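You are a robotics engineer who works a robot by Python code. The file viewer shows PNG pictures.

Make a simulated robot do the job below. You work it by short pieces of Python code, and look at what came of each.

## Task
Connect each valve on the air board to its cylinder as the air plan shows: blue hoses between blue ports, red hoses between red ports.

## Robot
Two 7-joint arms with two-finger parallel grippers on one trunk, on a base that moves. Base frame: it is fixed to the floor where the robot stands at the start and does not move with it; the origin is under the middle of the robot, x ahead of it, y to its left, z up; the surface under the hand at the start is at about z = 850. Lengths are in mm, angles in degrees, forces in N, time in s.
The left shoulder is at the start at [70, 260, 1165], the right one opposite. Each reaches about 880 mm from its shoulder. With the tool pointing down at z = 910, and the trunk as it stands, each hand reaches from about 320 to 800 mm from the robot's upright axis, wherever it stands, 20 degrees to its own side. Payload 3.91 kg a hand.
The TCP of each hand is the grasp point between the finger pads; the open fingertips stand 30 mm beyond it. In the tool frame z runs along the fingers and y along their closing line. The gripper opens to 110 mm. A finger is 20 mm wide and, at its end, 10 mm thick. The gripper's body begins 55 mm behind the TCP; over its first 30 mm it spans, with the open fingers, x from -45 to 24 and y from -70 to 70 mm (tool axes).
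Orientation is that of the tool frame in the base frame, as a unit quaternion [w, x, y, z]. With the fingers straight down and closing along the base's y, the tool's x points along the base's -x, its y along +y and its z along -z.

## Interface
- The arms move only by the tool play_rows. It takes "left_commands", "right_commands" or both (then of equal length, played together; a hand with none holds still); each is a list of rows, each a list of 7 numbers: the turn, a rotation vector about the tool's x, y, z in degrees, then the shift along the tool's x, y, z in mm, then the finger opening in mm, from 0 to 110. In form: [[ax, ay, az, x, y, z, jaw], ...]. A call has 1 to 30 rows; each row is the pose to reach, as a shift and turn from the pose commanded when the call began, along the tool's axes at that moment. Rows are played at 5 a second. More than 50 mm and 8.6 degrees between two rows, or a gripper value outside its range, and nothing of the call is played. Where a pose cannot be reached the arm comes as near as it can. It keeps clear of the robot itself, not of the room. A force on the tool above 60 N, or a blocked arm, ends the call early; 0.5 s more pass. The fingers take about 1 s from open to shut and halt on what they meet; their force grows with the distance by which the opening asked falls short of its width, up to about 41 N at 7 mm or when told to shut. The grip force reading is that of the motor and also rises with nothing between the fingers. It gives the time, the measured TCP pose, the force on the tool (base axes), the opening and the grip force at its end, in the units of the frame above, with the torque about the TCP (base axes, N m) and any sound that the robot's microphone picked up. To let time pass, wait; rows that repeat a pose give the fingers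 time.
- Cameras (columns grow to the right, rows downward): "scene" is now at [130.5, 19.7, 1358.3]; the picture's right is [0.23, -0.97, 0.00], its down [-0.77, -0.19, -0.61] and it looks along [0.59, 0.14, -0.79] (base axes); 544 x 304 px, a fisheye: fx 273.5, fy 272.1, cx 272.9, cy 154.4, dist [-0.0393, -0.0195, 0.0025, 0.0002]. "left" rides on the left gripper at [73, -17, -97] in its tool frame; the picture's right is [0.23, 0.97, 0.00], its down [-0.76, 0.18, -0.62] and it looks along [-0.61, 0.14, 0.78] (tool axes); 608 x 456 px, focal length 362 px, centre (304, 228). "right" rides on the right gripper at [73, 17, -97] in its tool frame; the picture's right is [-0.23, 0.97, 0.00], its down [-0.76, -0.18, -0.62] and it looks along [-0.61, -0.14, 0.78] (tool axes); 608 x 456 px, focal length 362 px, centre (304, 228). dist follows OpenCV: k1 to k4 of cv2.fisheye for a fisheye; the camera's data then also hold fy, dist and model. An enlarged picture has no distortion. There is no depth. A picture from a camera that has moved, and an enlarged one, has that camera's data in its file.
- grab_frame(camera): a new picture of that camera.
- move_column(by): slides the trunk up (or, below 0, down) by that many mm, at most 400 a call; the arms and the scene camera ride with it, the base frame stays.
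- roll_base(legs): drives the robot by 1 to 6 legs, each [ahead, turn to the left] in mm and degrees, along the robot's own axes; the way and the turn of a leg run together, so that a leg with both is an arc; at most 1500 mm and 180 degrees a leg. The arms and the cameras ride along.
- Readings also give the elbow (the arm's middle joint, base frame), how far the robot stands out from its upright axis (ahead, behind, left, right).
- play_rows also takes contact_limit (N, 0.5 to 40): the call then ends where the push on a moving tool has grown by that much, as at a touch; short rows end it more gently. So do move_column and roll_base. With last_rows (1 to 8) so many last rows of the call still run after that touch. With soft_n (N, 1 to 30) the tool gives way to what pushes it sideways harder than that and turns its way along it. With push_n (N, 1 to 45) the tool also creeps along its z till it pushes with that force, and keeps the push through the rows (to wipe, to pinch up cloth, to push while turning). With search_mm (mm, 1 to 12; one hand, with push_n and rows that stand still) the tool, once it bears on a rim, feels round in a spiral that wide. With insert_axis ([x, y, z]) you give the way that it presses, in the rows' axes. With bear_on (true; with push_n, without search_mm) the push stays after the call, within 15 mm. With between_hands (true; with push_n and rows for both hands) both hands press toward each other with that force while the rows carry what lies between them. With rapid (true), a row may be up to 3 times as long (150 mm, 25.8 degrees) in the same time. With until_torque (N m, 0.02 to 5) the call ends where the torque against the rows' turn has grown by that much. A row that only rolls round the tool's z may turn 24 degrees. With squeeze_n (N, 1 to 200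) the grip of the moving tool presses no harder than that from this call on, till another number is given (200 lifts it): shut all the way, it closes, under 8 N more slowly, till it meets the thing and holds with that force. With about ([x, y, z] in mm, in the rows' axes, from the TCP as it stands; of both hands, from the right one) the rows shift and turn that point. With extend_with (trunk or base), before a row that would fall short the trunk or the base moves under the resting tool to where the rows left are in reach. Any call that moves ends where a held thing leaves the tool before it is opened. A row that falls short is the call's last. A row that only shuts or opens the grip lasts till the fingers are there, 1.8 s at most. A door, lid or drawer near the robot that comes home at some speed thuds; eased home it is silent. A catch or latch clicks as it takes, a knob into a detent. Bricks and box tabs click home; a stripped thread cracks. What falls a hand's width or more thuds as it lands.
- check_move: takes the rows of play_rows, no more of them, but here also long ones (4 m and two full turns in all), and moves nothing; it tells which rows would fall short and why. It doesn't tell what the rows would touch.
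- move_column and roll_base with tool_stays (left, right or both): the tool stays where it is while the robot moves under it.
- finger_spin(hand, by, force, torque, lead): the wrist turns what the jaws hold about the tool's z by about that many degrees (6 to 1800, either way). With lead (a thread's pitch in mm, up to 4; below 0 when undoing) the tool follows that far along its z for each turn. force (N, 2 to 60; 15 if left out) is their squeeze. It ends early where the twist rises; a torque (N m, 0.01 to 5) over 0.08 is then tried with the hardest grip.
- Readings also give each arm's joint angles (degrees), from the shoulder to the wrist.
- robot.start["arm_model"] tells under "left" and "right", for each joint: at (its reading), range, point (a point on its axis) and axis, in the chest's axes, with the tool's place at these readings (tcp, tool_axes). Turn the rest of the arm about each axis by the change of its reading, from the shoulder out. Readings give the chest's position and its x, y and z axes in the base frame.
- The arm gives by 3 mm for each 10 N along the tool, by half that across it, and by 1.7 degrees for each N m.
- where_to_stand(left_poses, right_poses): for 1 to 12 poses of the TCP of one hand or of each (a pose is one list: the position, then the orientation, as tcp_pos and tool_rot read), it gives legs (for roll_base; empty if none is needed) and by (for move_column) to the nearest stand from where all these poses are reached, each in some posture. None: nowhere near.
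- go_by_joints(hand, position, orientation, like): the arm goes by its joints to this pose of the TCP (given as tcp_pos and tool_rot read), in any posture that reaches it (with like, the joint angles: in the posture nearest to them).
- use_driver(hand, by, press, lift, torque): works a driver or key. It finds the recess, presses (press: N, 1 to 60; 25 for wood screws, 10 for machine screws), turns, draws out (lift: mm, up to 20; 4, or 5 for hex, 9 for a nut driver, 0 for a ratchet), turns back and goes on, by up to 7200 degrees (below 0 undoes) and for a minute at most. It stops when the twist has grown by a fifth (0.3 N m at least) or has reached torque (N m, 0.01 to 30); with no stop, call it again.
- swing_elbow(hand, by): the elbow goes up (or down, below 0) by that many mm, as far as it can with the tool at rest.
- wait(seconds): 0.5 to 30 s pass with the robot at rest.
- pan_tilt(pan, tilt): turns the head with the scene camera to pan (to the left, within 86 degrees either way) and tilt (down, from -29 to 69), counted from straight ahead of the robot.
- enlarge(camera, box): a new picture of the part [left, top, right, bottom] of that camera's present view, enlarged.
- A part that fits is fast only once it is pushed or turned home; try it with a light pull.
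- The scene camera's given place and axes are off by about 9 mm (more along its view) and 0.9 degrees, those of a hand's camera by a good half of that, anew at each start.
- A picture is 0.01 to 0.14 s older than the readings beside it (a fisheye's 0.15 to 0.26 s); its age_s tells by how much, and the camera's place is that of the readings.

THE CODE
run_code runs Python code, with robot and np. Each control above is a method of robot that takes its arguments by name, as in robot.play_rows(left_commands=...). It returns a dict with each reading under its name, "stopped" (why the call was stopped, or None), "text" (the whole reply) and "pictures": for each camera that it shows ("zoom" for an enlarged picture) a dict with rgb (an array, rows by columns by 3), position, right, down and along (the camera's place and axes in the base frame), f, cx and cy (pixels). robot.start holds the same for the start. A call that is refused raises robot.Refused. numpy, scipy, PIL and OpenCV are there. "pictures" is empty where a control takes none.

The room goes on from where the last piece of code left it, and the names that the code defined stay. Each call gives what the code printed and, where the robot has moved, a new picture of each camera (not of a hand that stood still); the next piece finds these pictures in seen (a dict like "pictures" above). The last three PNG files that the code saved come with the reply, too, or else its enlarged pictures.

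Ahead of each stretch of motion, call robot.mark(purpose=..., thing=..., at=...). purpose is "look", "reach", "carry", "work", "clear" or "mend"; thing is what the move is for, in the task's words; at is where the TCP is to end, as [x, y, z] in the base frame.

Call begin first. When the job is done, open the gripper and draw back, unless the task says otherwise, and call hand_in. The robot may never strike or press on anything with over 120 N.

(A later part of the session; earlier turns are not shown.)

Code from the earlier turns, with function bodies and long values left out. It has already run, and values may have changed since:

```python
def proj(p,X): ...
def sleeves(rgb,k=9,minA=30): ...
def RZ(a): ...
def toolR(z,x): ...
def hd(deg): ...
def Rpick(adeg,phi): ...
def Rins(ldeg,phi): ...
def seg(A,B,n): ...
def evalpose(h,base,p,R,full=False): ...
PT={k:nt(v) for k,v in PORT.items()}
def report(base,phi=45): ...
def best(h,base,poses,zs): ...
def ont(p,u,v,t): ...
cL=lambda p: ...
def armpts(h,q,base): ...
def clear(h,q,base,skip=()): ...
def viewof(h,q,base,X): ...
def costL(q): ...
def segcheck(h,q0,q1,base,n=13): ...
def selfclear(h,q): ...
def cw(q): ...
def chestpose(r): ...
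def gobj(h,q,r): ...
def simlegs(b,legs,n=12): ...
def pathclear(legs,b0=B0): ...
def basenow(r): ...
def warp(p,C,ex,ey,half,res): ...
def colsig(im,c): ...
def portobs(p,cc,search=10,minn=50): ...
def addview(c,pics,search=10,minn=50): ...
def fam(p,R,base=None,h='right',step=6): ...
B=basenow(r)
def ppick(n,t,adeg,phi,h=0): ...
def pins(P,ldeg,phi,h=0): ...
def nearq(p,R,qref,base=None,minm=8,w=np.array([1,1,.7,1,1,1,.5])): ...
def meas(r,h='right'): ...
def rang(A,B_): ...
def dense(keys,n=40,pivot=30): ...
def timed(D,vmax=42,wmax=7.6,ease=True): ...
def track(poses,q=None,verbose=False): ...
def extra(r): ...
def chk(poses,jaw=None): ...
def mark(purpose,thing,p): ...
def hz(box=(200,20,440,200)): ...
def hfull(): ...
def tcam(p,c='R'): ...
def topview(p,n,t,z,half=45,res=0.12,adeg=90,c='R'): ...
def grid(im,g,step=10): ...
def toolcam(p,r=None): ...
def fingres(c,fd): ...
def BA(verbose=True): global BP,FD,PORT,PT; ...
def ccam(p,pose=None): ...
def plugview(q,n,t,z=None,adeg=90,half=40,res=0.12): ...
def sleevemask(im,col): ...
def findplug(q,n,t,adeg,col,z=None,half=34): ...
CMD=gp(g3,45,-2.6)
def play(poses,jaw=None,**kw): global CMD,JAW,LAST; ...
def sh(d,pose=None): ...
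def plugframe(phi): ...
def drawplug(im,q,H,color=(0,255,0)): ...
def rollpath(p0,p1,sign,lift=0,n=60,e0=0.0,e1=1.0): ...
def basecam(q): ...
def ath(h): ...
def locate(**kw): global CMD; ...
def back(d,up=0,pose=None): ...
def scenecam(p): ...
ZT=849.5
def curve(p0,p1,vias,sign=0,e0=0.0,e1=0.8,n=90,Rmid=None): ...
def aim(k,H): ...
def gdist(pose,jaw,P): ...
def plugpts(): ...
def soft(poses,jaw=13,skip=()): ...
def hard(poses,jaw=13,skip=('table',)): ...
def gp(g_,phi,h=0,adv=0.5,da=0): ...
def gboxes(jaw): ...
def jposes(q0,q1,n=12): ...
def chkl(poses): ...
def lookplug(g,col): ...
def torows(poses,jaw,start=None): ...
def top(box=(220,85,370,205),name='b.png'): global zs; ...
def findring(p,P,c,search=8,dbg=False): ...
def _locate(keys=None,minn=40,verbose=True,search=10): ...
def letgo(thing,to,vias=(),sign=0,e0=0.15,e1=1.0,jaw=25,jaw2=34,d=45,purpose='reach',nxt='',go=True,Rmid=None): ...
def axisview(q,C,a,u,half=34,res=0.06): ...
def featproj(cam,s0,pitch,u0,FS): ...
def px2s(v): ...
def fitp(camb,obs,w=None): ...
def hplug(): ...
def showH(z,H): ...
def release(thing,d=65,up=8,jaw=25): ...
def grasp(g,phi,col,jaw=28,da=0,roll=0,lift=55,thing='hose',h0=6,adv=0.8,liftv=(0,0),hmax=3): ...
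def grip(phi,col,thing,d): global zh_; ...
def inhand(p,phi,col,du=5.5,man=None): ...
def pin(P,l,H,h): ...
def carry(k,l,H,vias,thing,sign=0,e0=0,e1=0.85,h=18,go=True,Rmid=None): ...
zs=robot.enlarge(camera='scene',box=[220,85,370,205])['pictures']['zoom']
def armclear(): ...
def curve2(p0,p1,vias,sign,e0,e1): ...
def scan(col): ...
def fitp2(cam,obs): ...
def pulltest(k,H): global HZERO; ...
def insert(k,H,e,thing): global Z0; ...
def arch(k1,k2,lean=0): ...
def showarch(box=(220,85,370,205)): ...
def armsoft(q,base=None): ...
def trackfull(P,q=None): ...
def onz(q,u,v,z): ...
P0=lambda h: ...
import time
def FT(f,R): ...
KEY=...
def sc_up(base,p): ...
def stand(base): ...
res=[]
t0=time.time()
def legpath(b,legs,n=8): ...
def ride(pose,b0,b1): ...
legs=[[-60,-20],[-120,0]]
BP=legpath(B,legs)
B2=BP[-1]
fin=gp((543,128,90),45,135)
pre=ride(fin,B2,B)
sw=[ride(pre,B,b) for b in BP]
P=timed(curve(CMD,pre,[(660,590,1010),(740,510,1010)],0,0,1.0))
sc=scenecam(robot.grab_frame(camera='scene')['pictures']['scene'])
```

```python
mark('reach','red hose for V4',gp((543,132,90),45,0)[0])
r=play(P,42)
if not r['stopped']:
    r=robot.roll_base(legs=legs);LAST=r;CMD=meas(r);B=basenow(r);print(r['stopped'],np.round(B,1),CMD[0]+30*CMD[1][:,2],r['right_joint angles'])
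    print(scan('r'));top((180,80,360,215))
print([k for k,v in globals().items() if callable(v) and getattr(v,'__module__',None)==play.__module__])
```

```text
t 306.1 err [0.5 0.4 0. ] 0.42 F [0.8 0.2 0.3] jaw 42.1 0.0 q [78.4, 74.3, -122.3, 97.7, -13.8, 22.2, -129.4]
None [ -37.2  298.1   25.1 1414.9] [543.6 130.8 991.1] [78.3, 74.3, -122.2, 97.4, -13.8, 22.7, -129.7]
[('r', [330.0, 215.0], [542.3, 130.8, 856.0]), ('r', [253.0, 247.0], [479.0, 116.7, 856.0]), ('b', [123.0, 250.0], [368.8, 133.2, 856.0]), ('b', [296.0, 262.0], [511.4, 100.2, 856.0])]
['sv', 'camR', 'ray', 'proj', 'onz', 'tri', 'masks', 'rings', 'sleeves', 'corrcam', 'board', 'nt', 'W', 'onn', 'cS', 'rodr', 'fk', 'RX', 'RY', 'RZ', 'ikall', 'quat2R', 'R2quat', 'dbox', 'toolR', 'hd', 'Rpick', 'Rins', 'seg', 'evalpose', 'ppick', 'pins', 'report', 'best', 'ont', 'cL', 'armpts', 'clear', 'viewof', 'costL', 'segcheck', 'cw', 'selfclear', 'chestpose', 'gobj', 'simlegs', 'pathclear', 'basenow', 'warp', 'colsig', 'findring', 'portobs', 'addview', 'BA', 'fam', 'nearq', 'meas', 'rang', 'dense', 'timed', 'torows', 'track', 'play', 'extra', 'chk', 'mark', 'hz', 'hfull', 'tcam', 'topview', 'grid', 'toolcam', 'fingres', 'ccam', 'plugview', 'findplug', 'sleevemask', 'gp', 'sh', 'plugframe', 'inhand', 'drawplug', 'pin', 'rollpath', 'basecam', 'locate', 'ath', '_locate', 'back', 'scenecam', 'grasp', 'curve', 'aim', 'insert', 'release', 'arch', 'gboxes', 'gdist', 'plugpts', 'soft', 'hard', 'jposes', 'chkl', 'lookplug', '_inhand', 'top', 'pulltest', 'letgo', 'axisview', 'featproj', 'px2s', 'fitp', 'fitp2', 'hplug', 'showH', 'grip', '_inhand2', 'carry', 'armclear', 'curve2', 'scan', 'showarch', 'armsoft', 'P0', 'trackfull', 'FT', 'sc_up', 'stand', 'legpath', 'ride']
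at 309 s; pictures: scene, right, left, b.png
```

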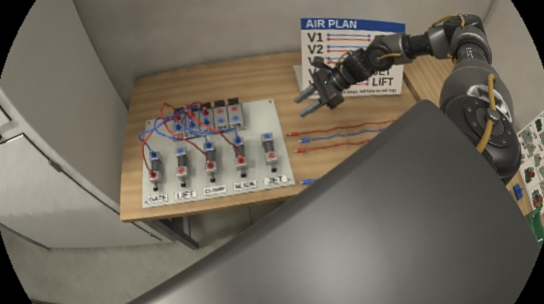

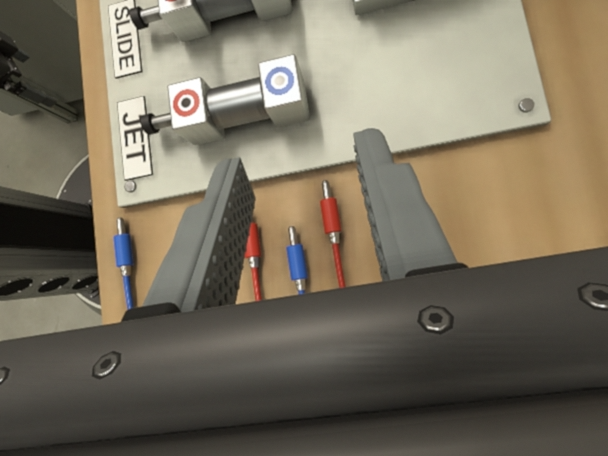

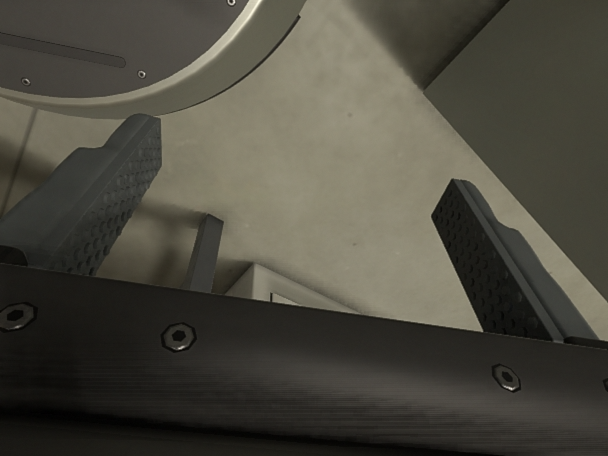

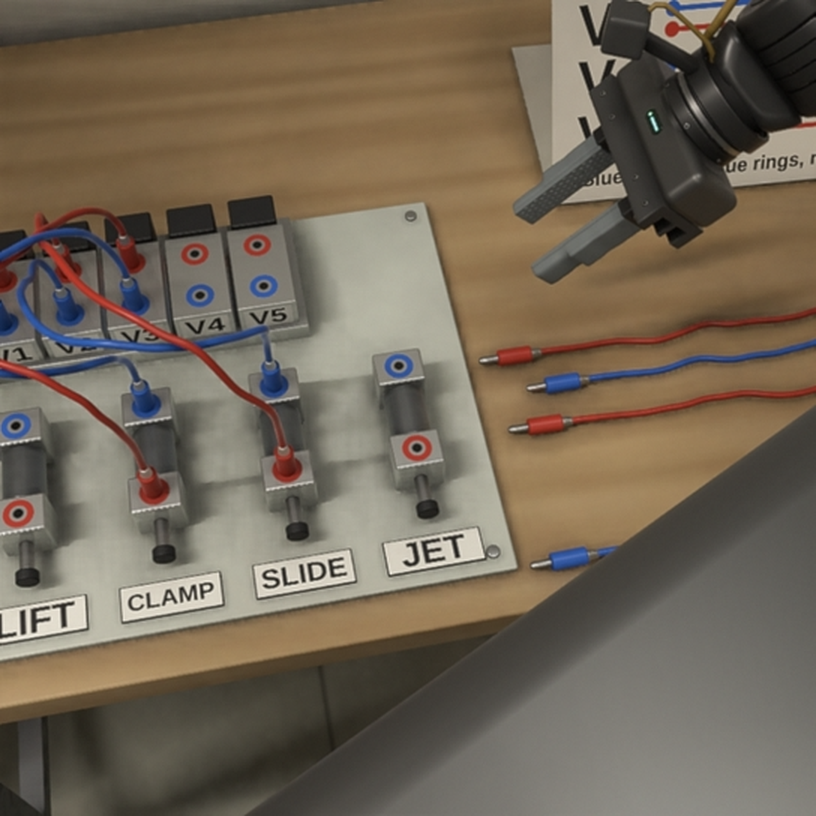

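```python
ps=locate()
g_=lookplug((542.3,130.8,90),'r')
r=play(timed(dense([CMD,gp(g_,45,36)])),40);g_=lookplug(g_,'r');print(g_)
```

```text
rings [('cr4', 72, 10.5), ('cb4', 72, 10.5)] 
  off [-0.1, 0.37, 0.5, 0.01, 0.01, -0.0] sd [0.34, 0.37, 0.51] cost 0.1
plug [542.7 130.3  90. ] size 13.05 27.0 fill 0.96
t 310.3 err [ 0.  -1.  -1.7] 0.2 F [-0.3  0.8  0.1] jaw 39.9 0.0 q [61.8, 64.1, -121.0, 82.3, 0.5, 26.2, -129.8]
plug [542.4 130.4  90. ] size 12.75 27.9 fill 0.95
(np.float64(542.4000003814697), np.float64(130.39999942779542), np.float64(90.00000000000003))
at 310 s; pictures: scene, right, plug.png
```

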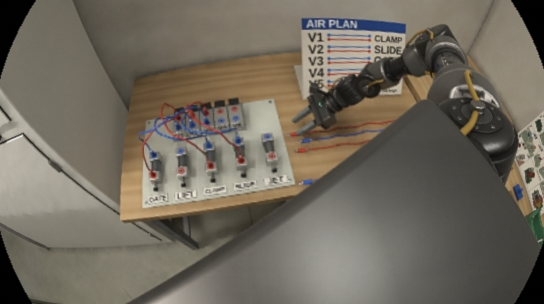

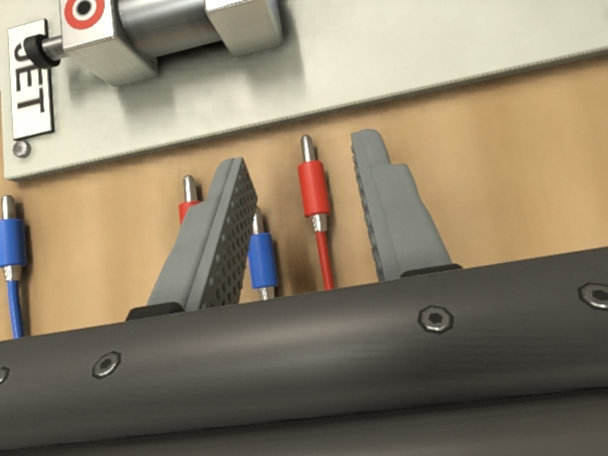

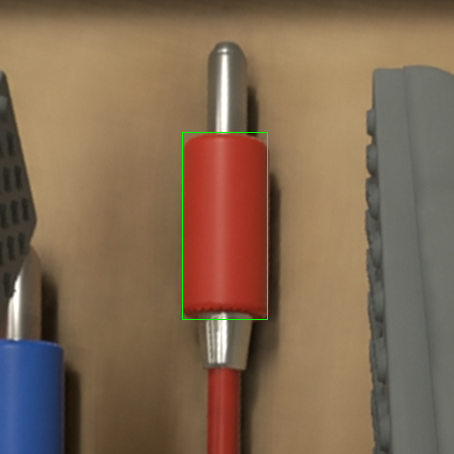

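```python
H=grasp(g_,45,'r',jaw=23,thing='red hose for V4',liftv=(20,12),lift=55)
if H is not None:
    for l in (280,290,300):
        print(l);P=carry('vr3',l,H,[(630,185,960),(660,280,968)],'red hose V4-JET',+1,0.1,0.9,go=False);trackfull(P)
```

```text
t 311.2 err [ 0.8 -0.9  0. ] 0.27 F [-1.1  0.3 -0.2] jaw 22.9 0.0 q [56.8, 60.5, -119.8, 76.3, 4.0, 27.9, -129.2]
TOUCH stopped in row 7 ( short by [ 0.   0.  -7.2]
t 313.2 err [-0.5 -1.1  0. ] 0.2 F [ 0.2 -0.5  0.5] jaw 22.9 0.1 q [55.8, 59.8, -119.5, 75.0, 4.6, 28.3, -129.1]
   > stopped in row 7 (right hand): the force on the tool changed by as much as was asked; the commanded pose now lies on the row's line, as far along as the tool got
touch at h 1.3 meas 1.3
t 313.7 err [-0.5 -1.3  0. ] 0.2 F [-0.3 -0.4  1.1] jaw 10.6 41.1 q [55.8, 59.8, -119.5, 75.0, 4.6, 28.4, -129.1]
t 314.7 err [ 0.4  0.  -1.3] 0.2 F [ 0.4 -0.1 -0.2] jaw 10.6 41.2 q [64.9, 63.7, -119.7, 82.2, -3.3, 26.6, -128.9]
feat [104, 329, 784, 924] s0,pitch,u0 [-0.72, -0.15, -0.26] res [-0.2, 0.6, -0.1, -0.3, -0.4, -0.1] left edge [-6.28, -6.16] tip dev -0.18
tip y 0.1 width 5.88
280
26 every row is in reach
arches {} plugs (46, 'fing', 25)
hard (36, 'fing', 'valve', 25)
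 seated: arches {} plugs (42, 'fing', 0)
  margin (25, 3) jump 8 clear (np.float64(36.28802902215489), 'valve', 25) soft (138, 25) end q [  72.   34. -115.   56.  -16.   36.   56.]
290
25 every row is in reach
arches {} plugs (44, 'fing', 24)
hard (36, 'fing', 'valve', 24)
 seated: arches {} plugs (40, 'fing', 0)
  margin (24, 6) jump 8 clear (np.float64(36.29198973569896), 'valve', 24) soft (139, 24) end q [  73.   28. -122.   44.  -14.   50.   52.]
300
24 right hand would fall short: row 25 (row 25: the arm is stretched; short by 19.0 mm and 0.0 degrees; the last pose is in reach with the trunk moved by -150.0 mm; with ext
arches {} plugs (42, 'fing', 23)
hard (36, 'fing', 'valve', 23)
 seated: arches {} plugs (37, 'fing', 0)
  margin (10, 23) jump 9 clear (np.float64(36.63956021224817), 'valve', 23) soft (139, 23) end q [  71.   20. -128.   26.  -15.   68.   46.]
at 315 s; pictures: scene, right, a.png
```

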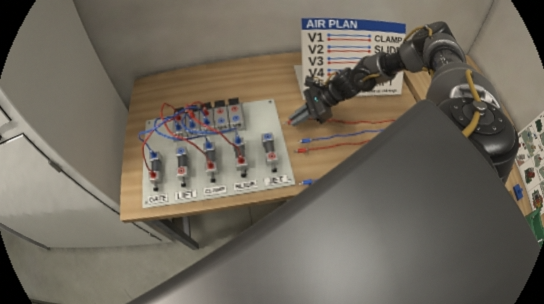

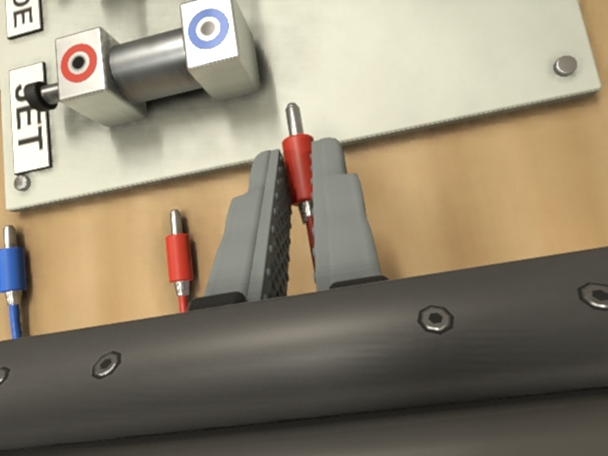

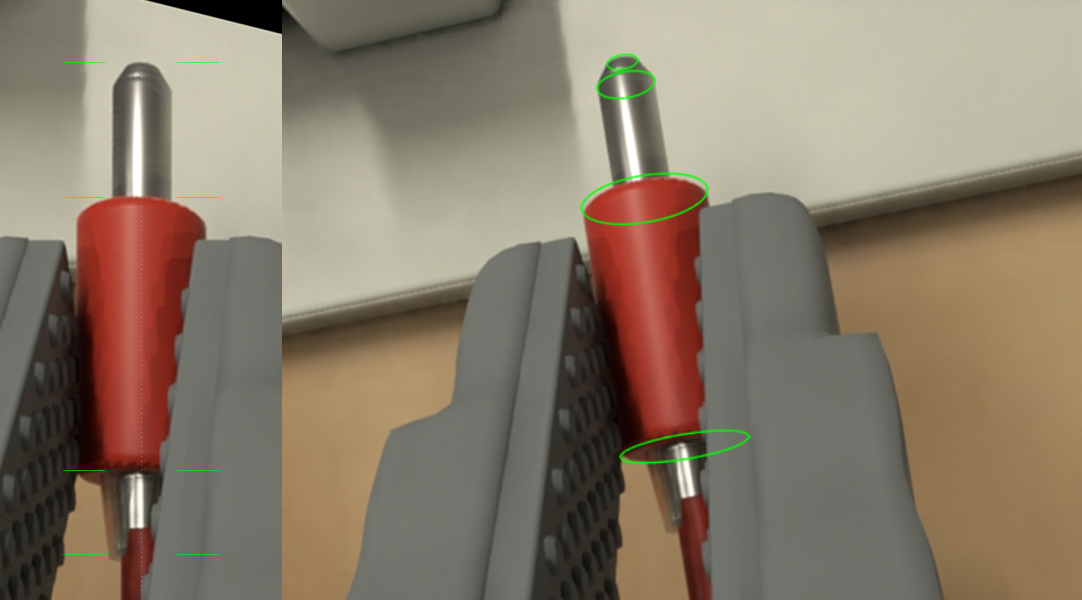

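```python
e=carry('vr3',285,H,[(635,185,960),(662,280,968)],'red hose V4-JET',+1,0.1,0.9);top((200,70,380,205))
```

```text
26 every row is in reach
arches {} plugs (45, 'fing', 25)
hard (36, 'fing', 'valve', 25)
 seated: arches {} plugs (41, 'fing', 0)
t 320.3 err [-0.6 -0.8 -0.6] 0.28 F [ 0.2  0.4 -0.1] jaw 11.0 40.9 q [64.2, 26.3, -82.2, 33.1, -56.4, 34.7, 16.3]
rings [('cr0', 52, 10.4), ('cb0', 57, 10.5), ('cb1', 72, 10.5), ('cb2', 57, 10.5), ('vb2', 58, 10.5), ('vb3', 72, 10.5), ('vr3', 72, 10.5)] 
  off [-0.35, 0.46, -1.21, -0.02, 0.05, 0.19] sd [0.1, 0.23, 0.16] cost 1.4
tip - port [-0.2  0.4 16.8] axis [0.004, -0.001, -1.0]
at 320 s; pictures: scene, right, a.png, b.png
```

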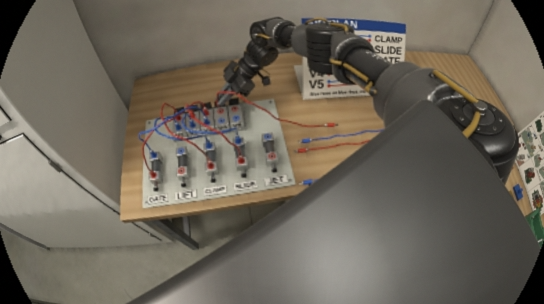

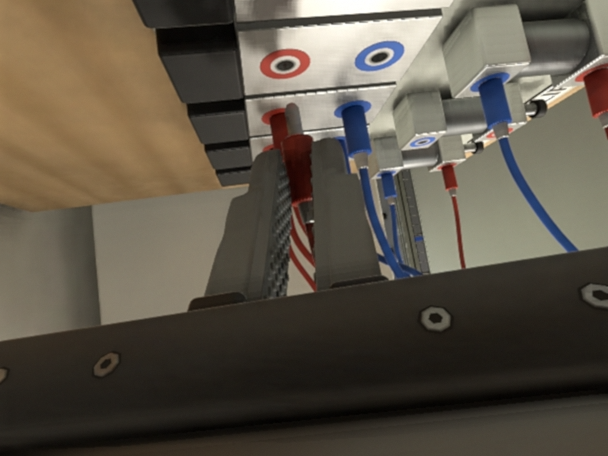

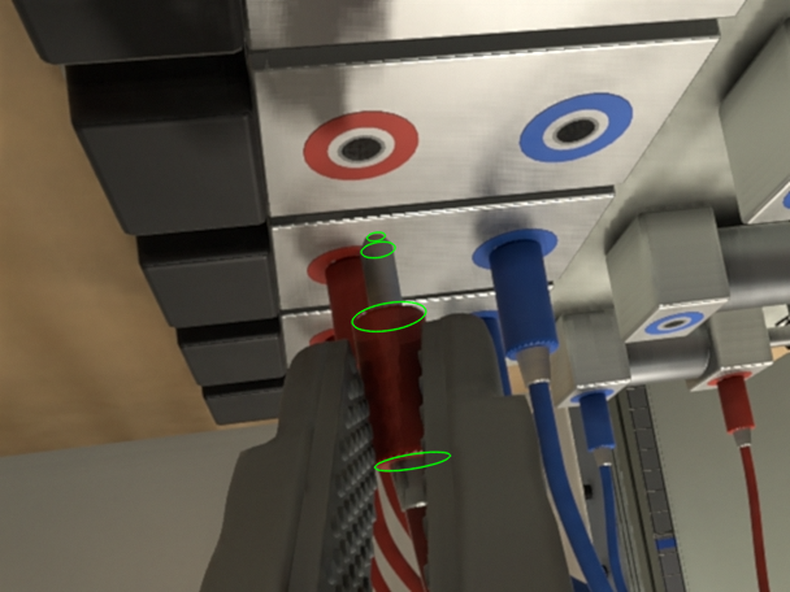

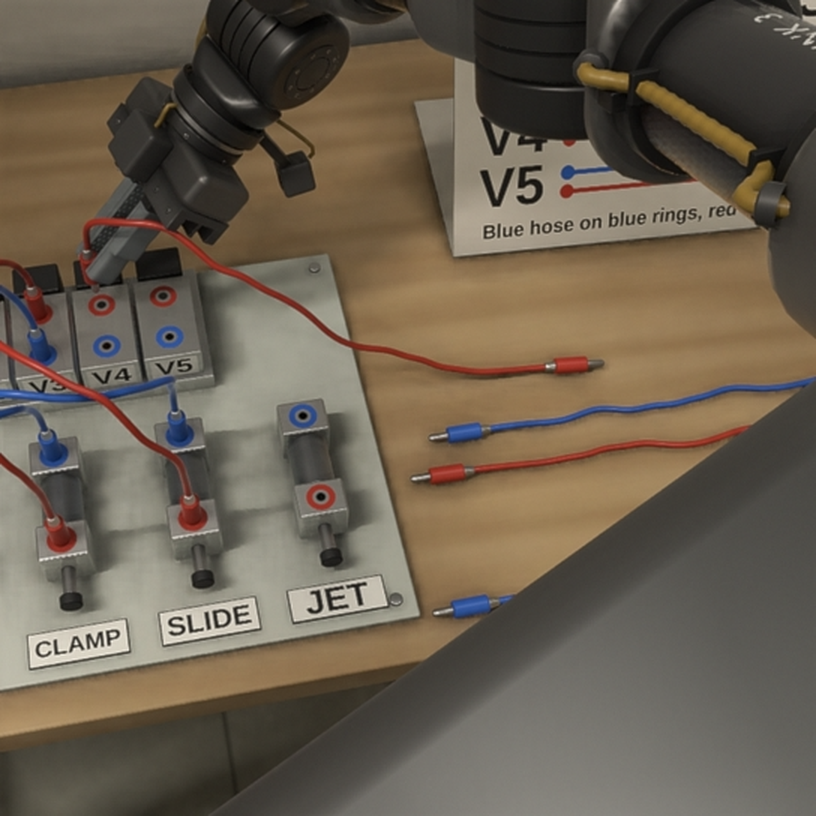

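```python
c=chkl([sh([0,0,-z]) for z in (10,20,30,40)]);print(c)
if c.startswith('every'): ok=insert('vr3',H,e,'red hose V4-JET');print(ok)
```

```text
every row is in reach
t 321.1 err [ 0.4 -1.3 -0.8] 0.37 F [ 0.1 -0.7  0.1] jaw 11.0 40.6 q [64.2, 24.7, -86.8, 29.9, -53.0, 38.8, 17.4]
at mouth [ 0.3 -0.   4.3]
t 322.6 err [-0.8 -2.   1.8] 0.41 F [-0.5 -0.1  2.7] jaw 10.6 41.3 q [64.0, 22.8, -90.1, 26.3, -51.0, 42.3, 17.8]
t 324.3 err [ 0.1 -1.   6. ] 0.65 F [-0.3 -0.9 10.9] jaw 10.6 41.3 q [63.6, 20.3, -96.3, 21.3, -46.0, 48.5, 20.7]
   > heard: snap
depth -15.10585923704798
t 325.0 err [ 0.2 -0.7  0.4] 0.28 F [-0.8  0.1  1. ] jaw 10.6 41.2 q [63.6, 21.1, -93.8, 23.0, -48.2, 45.7, 19.3]
t 325.5 err [ 0.1 -0.5 -1.2] 0.32 F [-1.1  0.4 -2. ] jaw 10.6 40.9 q [63.6, 21.2, -93.5, 23.3, -48.5, 45.2, 19.1]
t 326.0 err [-0.9 -1.3 -2.7] 0.3 F [-1.5  0.9 -4.4] jaw 10.6 41.3 q [63.6, 21.3, -93.1, 23.5, -48.7, 44.8, 19.0]
pull -4.4 tip - port [ -0.   -0.2 -15.2]
True
at 326 s; pictures: scene, right, a.png
```

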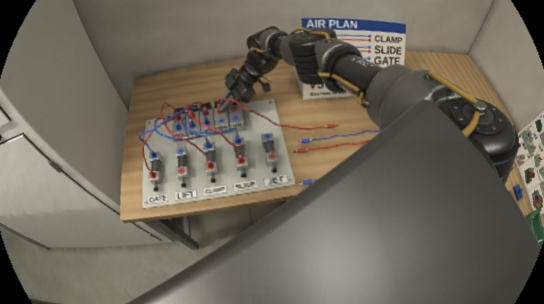

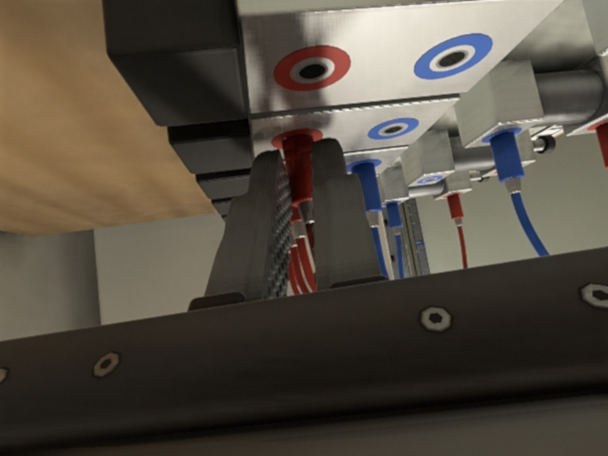

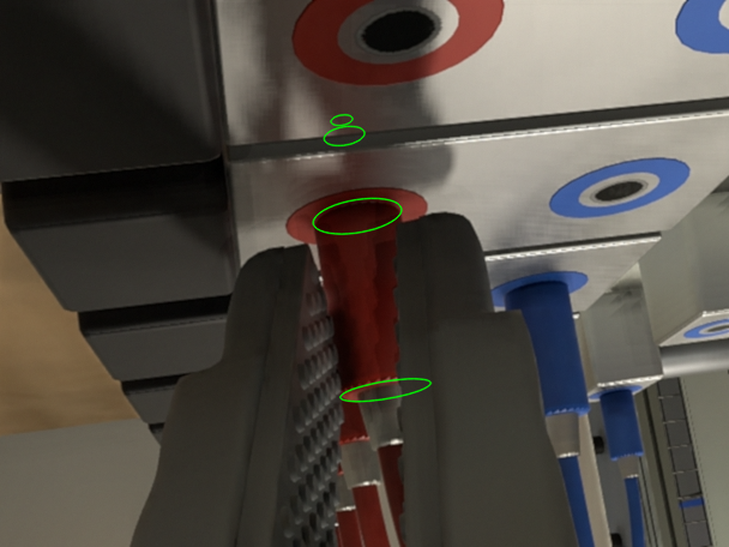

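```python
r=release('red hose V4-JET');HALF=['vr3']
def headplug(n,t,a,col):
    q=scenecam(robot.grab_frame(camera='scene')['pictures']['scene']);u,v=proj(q,[n,t,ZT+6.5])[0]
    zz=robot.enlarge(camera='scene',box=[u-28,v-28,u+28,v+28])['pictures']['zoom'];return findplug(scenecam(zz),n,t,a,col,half=50)
top((240,70,400,190));q=scenecam(zs);print([(s[0],onz(q,s[1],s[2],ZT+6.5).round(1).tolist()) for s in sleeves(q['rgb'],5)])
```

```text
t 326.8 err [-0.5 -1.1 -0.4] 0.3 F [ 0.3 -0.3 -0.6] jaw 23.5 0.0 q [63.7, 20.9, -94.1, 22.9, -48.1, 45.7, 19.5]
t 328.0 err [-1.7 -0.1 -1.3] 0.45 F [ 0.5  1.  -0.5] jaw 24.7 0.0 q [65.8, 32.3, -82.8, 37.2, -58.5, 36.7, 15.3]
[('r', [801.9, -76.1, 856.0]), ('r', [730.8, -222.1, 856.0]), ('r', [740.3, -54.1, 856.0]), ('r', [685.9, 272.1, 856.0]), ('r', [554.2, -1.0, 856.0]), ('r', [586.0, 165.5, 856.0]), ('r', [555.3, 50.5, 856.0]), ('r', [564.9, 110.6, 856.0]), ('r', [560.8, 99.3, 856.0]), ('r', [470.7, -79.5, 856.0]), ('r', [476.2, 29.3, 856.0]), ('r', [478.6, 122.3, 856.0]), ('r', [477.9, 317.7, 856.0]), ('b', [826.1, -85.0, 856.0]), ('b', [750.9, -231.4, 856.0]), ('b', [762.0, -61.8, 856.0]), ('b', [552.2, 311.9, 856.0]), ('b', [512.3, 99.8, 856.0]), ('b', [369.3, 132.8, 856.0])]
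at 328 s; pictures: scene, right, b.png
```

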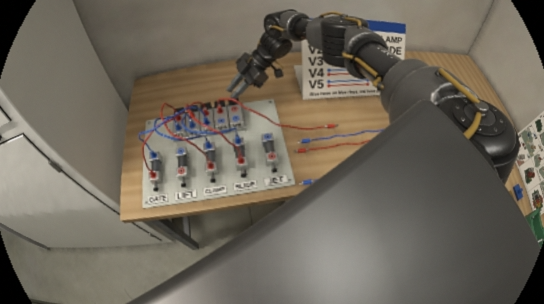

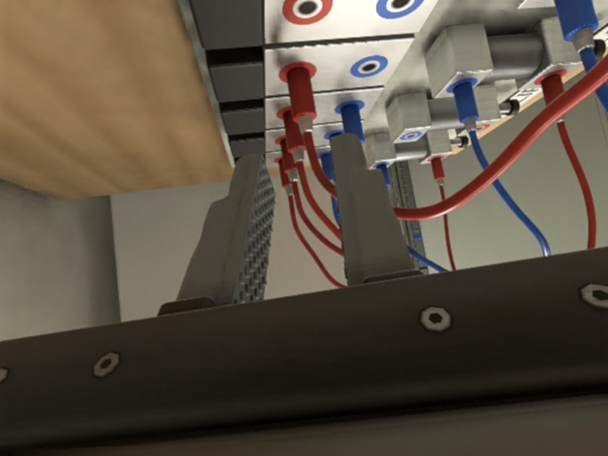

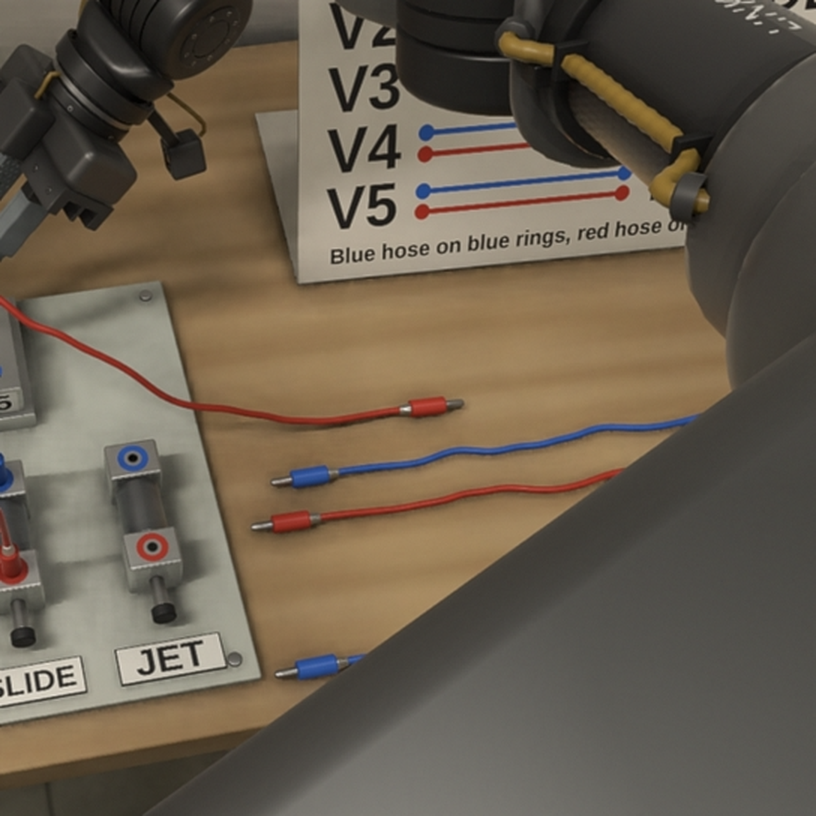

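```python
gh=headplug(554,-1,-90,'r')
for da in (0,10):
    tg=gp(gh,46,36,da=da)
    P=timed(curve(CMD,tg,[(645,210,990),(595,70,945)],0,0.1,0.95));print(len(P),chkl(P+[gp(gh,46,-2,da=da)]));soft(P,44);hard(P,44);trackfull(P+[gp(gh,46,0,da=da)])
for l in (240,255,270,290):
    p=pins(PT['cr4'],l,46);print('cr4',l,sc_up(B,p));soft([p,sh([0,0,33],p)],25)
```

```text
plug [553.7  -0.9 -92.9] size 15.71 29.02 fill 0.9
15 every row is in reach
arches {} plugs (64, 'fing', 0)
hard (65, 'fing', 'valve', 0)
  margin (6, 13) jump 9 clear (np.float64(-0.05898330970751431), 'table', 15) soft (111, 15) end q [  69.   24. -139.   60.  -73.   -4.   76.]
15 every row is in reach
arches {} plugs (64, 'fing', 0)
hard (65, 'fing', 'valve', 0)
  margin (7, 13) jump 9 clear (np.float64(-0.16583029681964945), 'table', 15) soft (108, 15) end q [  69.   27. -137.   68.  -73.  -15.   74.]
cr4 240 30.94021314266324
arches {} plugs (77, 'fing', 0)
cr4 255 35.69997961905791
arches {} plugs (82, 'fing', 0)
cr4 270 41.583539610609776
arches {} plugs (86, 'fing', 0)
cr4 290 50.34175431900927
arches {} plugs (80, 'fing', 0)
at 328 s; pictures: scene, plug.png
```

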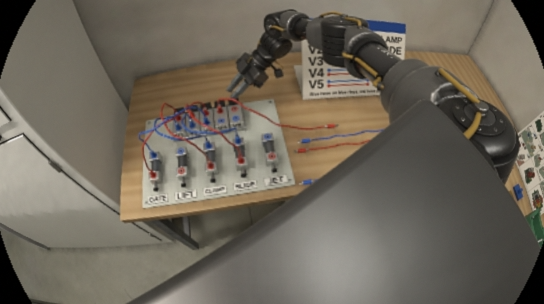

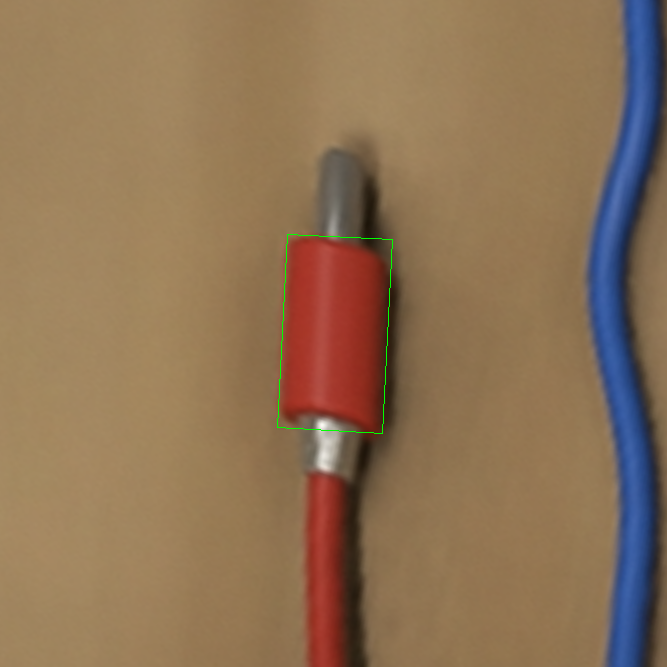

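```python
tg=gp(gh,46,36);P=timed(curve(CMD,tg,[(650,210,990),(595,70,945)],0,0.1,0.95))
mark('reach','red hose from V4, free plug',gp(gh,46,0)[0]);r=play(P,42);g_=lookplug(gh,'r')
H=None
if g_ is not None and np.hypot(g_[0]-gh[0],g_[1]-gh[1])<6 and not r['stopped']:
    H=grasp(g_,46,'r',jaw=27,thing='red hose from V4, free plug',liftv=(-5,15),lift=55,adv=0.3)
```

```text
t 331.5 err [-0.3 -0.  -2.8] 0.18 F [ 0.   0.2 -0.2] jaw 41.6 0.1 q [70.5, 30.1, -127.5, 66.5, -82.3, -12.6, 75.3]
plug [554.3  -2.9 -92.9] size 12.75 27.9 fill 0.98
t 332.3 err [-1.8 -0.3 -2. ] 0.06 F [-0.3  0.4  0.5] jaw 26.7 0.1 q [66.5, 27.5, -128.2, 58.9, -78.8, -11.8, 71.9]
TOUCH stopped in row 4 ( short by [ 0.   0.  -6.4]
t 333.7 err [-0.3 -0.9  0. ] 0.15 F [ 0.  -0.7  0.7] jaw 26.8 0.3 q [66.0, 27.1, -128.3, 57.7, -78.3, -11.7, 71.3]
   > stopped in row 4 (right hand): the force on the tool changed by as much as was asked; the commanded pose now lies on the row's line, as far along as the tool got
touch at h 0.5 meas 0.5
t 334.2 err [-0.4 -1.   0.2] 0.19 F [-0.3  0.4  1. ] jaw 10.7 41.0 q [66.0, 27.0, -128.2, 57.5, -78.4, -11.6, 71.2]
t 335.4 err [-1.6  0.5  0.5] 0.15 F [-0.1 -0.1 -0.7] jaw 10.6 41.2 q [74.2, 29.6, -129.9, 72.3, -83.7, -10.2, 79.9]
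feat [96, 322, 774, 919] s0,pitch,u0 [-0.29, 0.1, -0.03] res [-0.3, 0.7, -1.3, 0.9, -0.0, 0.1] left edge [-6.28, -6.1] tip dev -0.07
tip y 0.16 width 5.88
at 335 s; pictures: scene, right, plug.png, a.png
```

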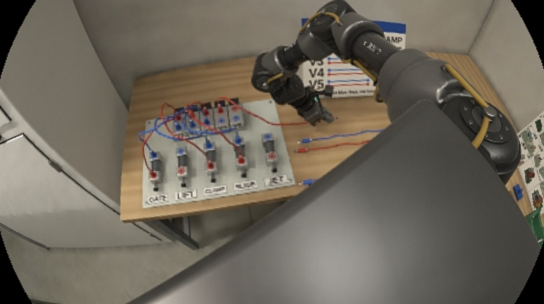

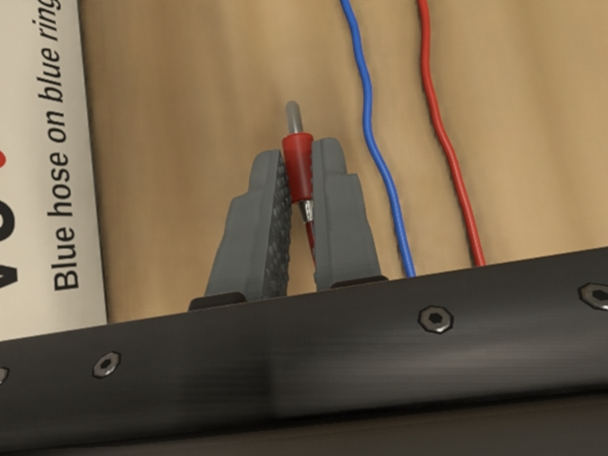

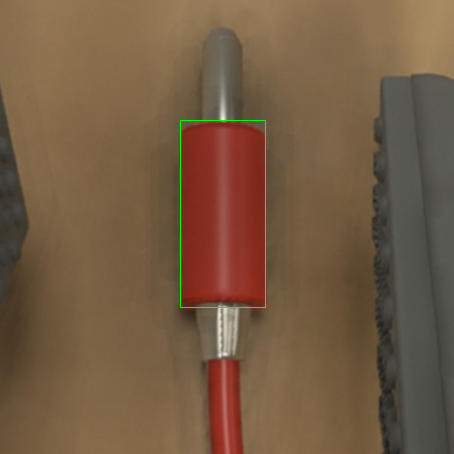

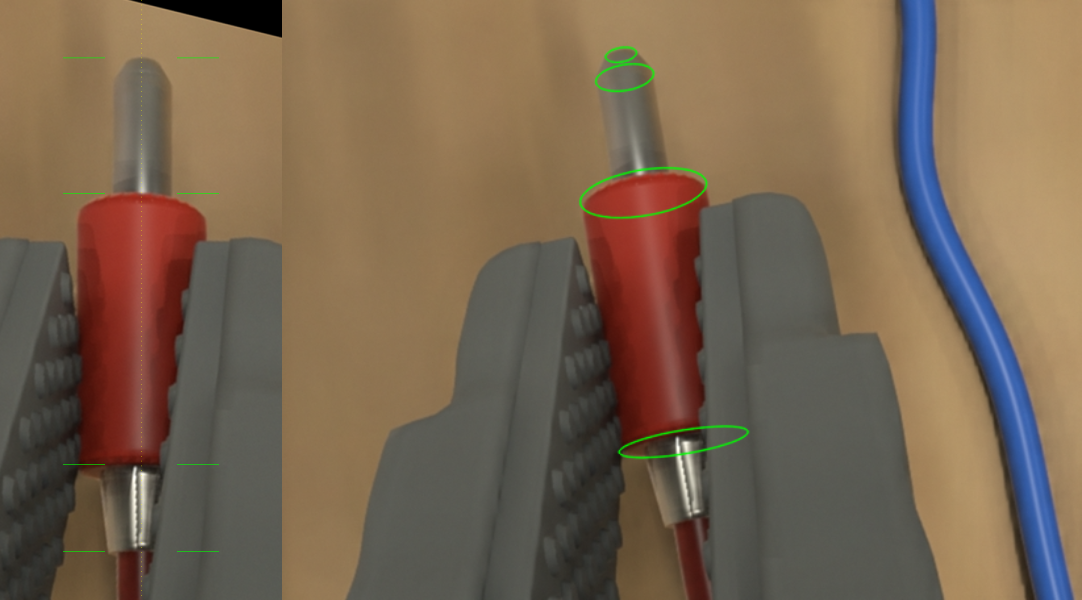

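```python
e=carry('cr4',265,H,[(520,70,985),(475,170,990)],'red hose V4-JET',0,0,0.8);top((180,70,360,205))
```

```text
15 every row is in reach
arches {} plugs (88, 'fing', 14)
hard (38, 'fing', 'cyl', 14)
 seated: arches {} plugs (86, 'fing', 0)
t 338.8 err [-0.3 -0.8  0.7] 0.15 F [ 0.   0.2 -0.7] jaw 10.6 41.6 q [61.4, 66.2, -118.2, 111.0, 1.0, -3.3, 52.8]
rings [('vb1', 51, 10.6), ('vb2', 57, 10.5), ('vr2', 51, 10.6), ('cr3', 44, 10.4), ('cb3', 58, 10.5), ('vb3', 72, 10.6), ('vr3', 50, 10.6), ('cr4', 72, 10.5), ('cb4', 72, 10.5), ('vb4', 72, 10.6), ('vr4', 72, 10.6)] 
  off [-0.48, 0.5, 0.4, 0.0, 0.07, 0.05] sd [0.07, 0.16, 0.11] cost 0.4
tip - port [-0.5  0.5 18.4] axis [0.001, 0.0, -1.0]
at 339 s; pictures: scene, right, a.png, b.png
```

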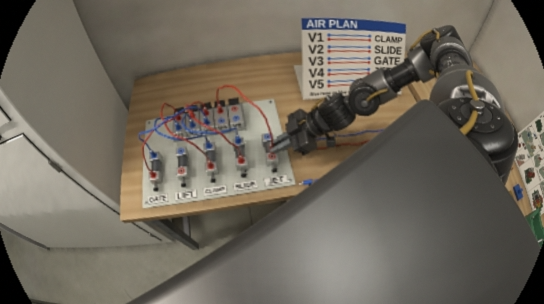

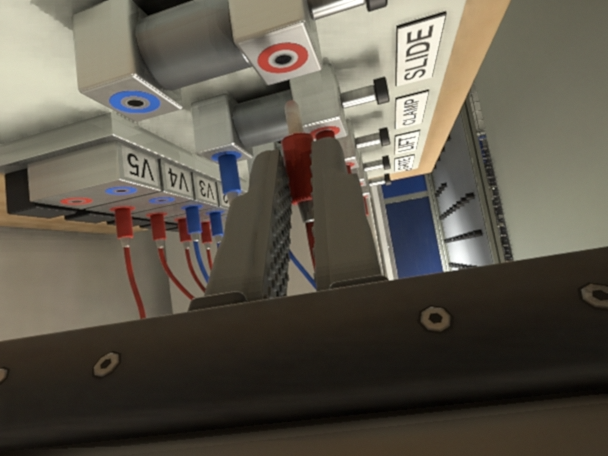

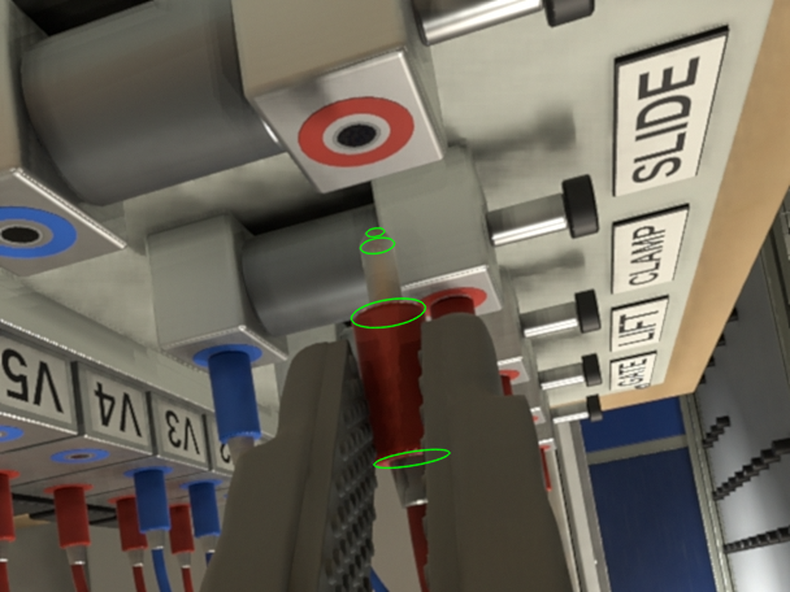

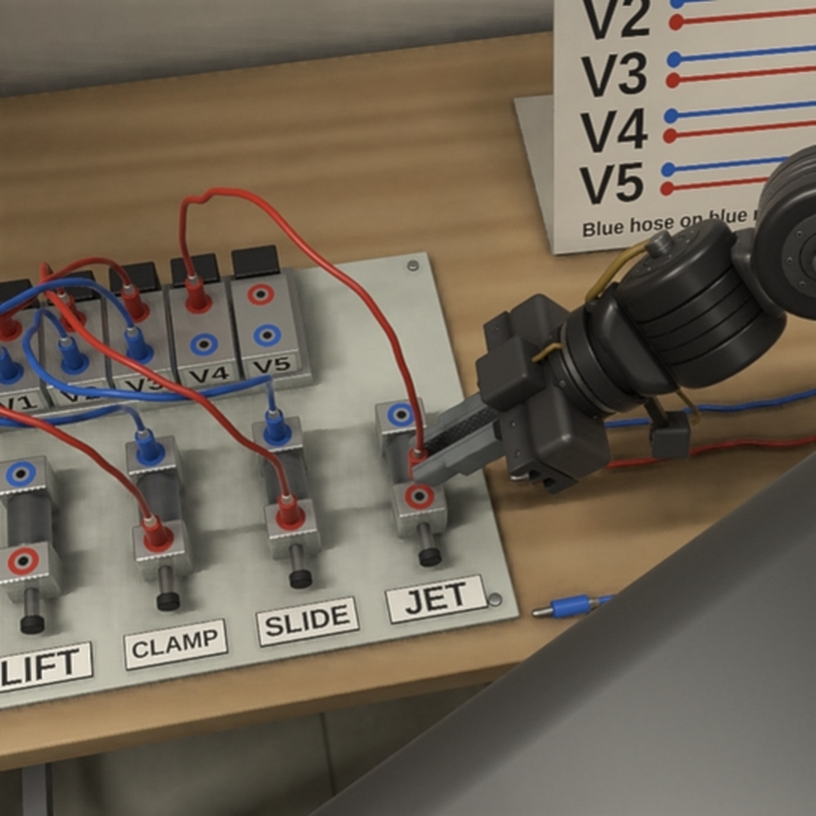

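```python
ok=insert('cr4',H,e,'red hose V4-JET');print(ok)
if ok:
    r=release('red hose V4-JET');arch('vr3','cr4');HALF=[];showarch((180,70,360,205))
    gh=headplug(511,100,90,'b')
```

```text
t 339.8 err [-2.4 -0.7  0.1] 0.11 F [-0.4  0.4 -0.5] jaw 10.6 40.5 q [59.4, 65.0, -118.1, 108.5, 2.6, -2.4, 52.1]
at mouth [-0.3 -0.9  4. ]
t 341.1 err [-0.4 -1.   2. ] 0.3 F [-0.9 -2.   3.2] jaw 10.6 41.2 q [58.2, 64.0, -118.0, 107.0, 3.4, -1.9, 51.9]
t 342.7 err [-0.6 -1.4  6.8] 0.85 F [-1.1 -3.6 16.3] jaw 10.6 40.5 q [56.3, 63.0, -117.6, 104.6, 5.2, -0.3, 51.3]
   > heard: snap
depth -15.165683408199357
t 343.4 err [-0.4 -1.   0.2] 0.21 F [-0.   0.2 -0.5] jaw 10.6 40.9 q [56.6, 63.1, -117.5, 105.3, 4.3, -1.1, 51.5]
t 343.9 err [-1.  -1.2 -2.2] 0.22 F [ 0.1  1.9 -6.3] jaw 10.6 40.8 q [56.7, 63.1, -117.5, 105.5, 4.1, -1.4, 51.6]
pull -6.3 tip - port [ -0.1  -0.2 -15.2]
True
t 344.7 err [ 0.4 -0.9 -0.6] 0.29 F [-0.6 -0.2  0. ] jaw 23.8 0.0 q [56.2, 62.9, -117.4, 104.8, 4.7, -0.9, 51.3]
t 345.9 err [-0.2 -0.3  0.1] 0.15 F [-0.9  0.1  0.1] jaw 24.9 0.2 q [60.9, 74.2, -116.5, 113.2, -1.6, 1.5, 49.8]
no plug
at 346 s; pictures: scene, right, a.png, b.png, plug.png
```

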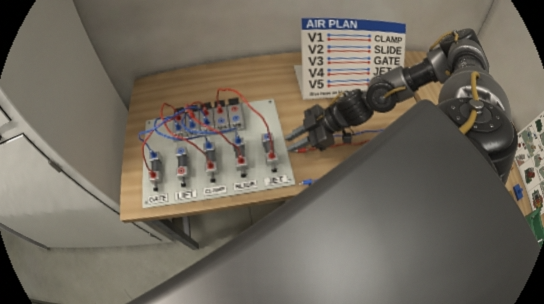

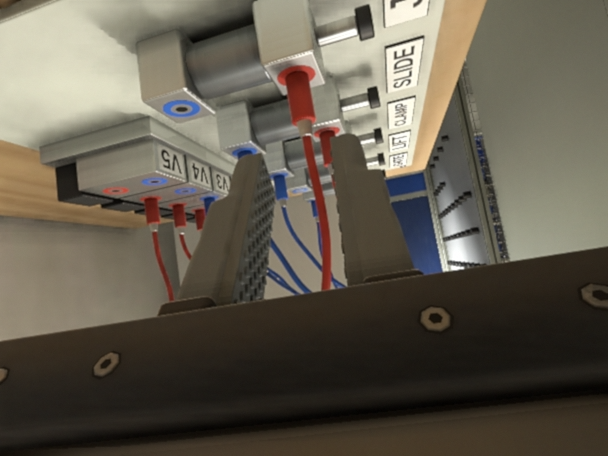

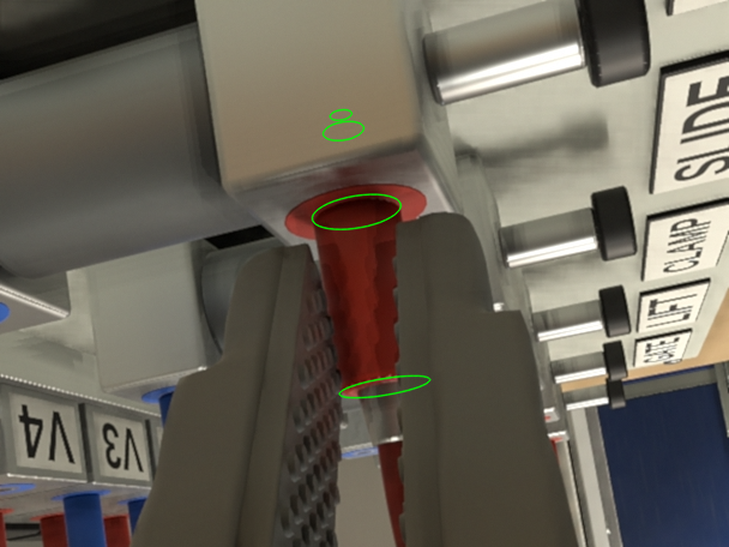

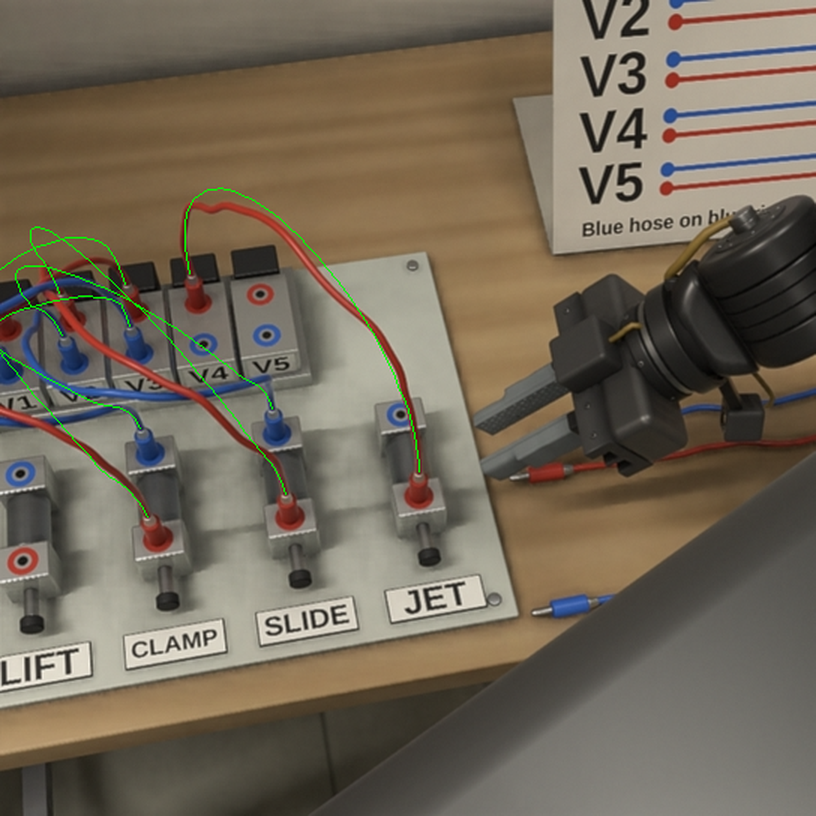

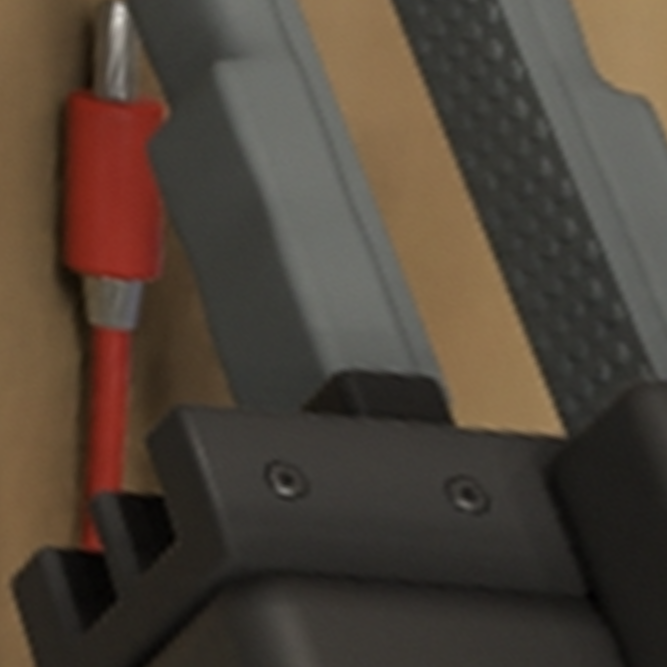

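```python
gC=(511.4,100.2,90);tg=gp(gC,45,36)
P=timed(curve(CMD,tg,[(480,135,945)],-1,0,0.95));c=chkl(P+[gp(gC,45,-2)]);print(len(P),c);soft(P,40);hard(P,40,skip=());trackfull(P)
H=None
if c.startswith('every'):
    mark('reach','blue hose for V4',gp(gC,45,0)[0]);r=play(P,40);g_=lookplug(gC,'b')
    if g_ is not None and np.hypot(g_[0]-gC[0],g_[1]-gC[1])<6 and not r['stopped']:
        H=grasp(g_,45,'b',jaw=23,thing='blue hose for V4',liftv=(22,8),lift=55)
```

```text
26 every row is in reach
arches {} plugs (61, 'fing', 0)
hard (36, 'fing', 'table', 25)
  margin (11, 0) jump 20 clear (np.float64(35.96964735406107), 'table', 25) soft (146, 0) end q [  33.   70.  -81.   86.  -18.   24. -144.]
t 351.4 err [-0.7 -0.1 -0.3] 0.37 F [ 0.  -1.  -0.8] jaw 39.8 0.1 q [60.7, 68.4, -123.8, 86.4, 3.4, 25.5, -132.5]
plug [512.  100.8  90. ] size 12.6 27.75 fill 0.96
t 352.4 err [-0.8 -1.7 -1.2] 0.2 F [ 0.1 -0.1 -0.6] jaw 22.9 0.2 q [55.4, 64.6, -122.5, 80.5, 7.5, 27.0, -131.2]
TOUCH stopped in row 6 ( short by [ 0.  0. -6.]
t 354.1 err [ 1.  -1.2  0. ] 0.2 F [ 1.2 -0.2  0.6] jaw 22.6 0.1 q [54.6, 63.9, -122.2, 79.3, 8.1, 27.3, -131.0]
   > stopped in row 6 (right hand): the force on the tool changed by as much as was asked; the commanded pose now lies on the row's line, as far along as the tool got
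touch at h 0.1 meas 0.1
t 354.9 err [-0.9 -2.7  0.9] 0.2 F [-1.1 -1.5  1.2] jaw 10.7 40.8 q [54.5, 64.0, -122.2, 79.4, 8.1, 27.2, -131.1]
t 356.0 err [-0.1 -0.9  2.3] 0.06 F [-0.7  0.1  0.1] jaw 10.7 41.2 q [64.4, 68.7, -122.2, 86.4, -1.3, 26.3, -131.4]
feat [107, 335, 786, 929] s0,pitch,u0 [-0.92, -0.32, -0.37] res [-0.5, 1.4, -1.1, 0.2, -0.6, -0.3] left edge [-6.4, -6.22] tip dev -0.22
tip y -0.02 width 5.88
at 356 s; pictures: scene, right, plug.png, a.png
```

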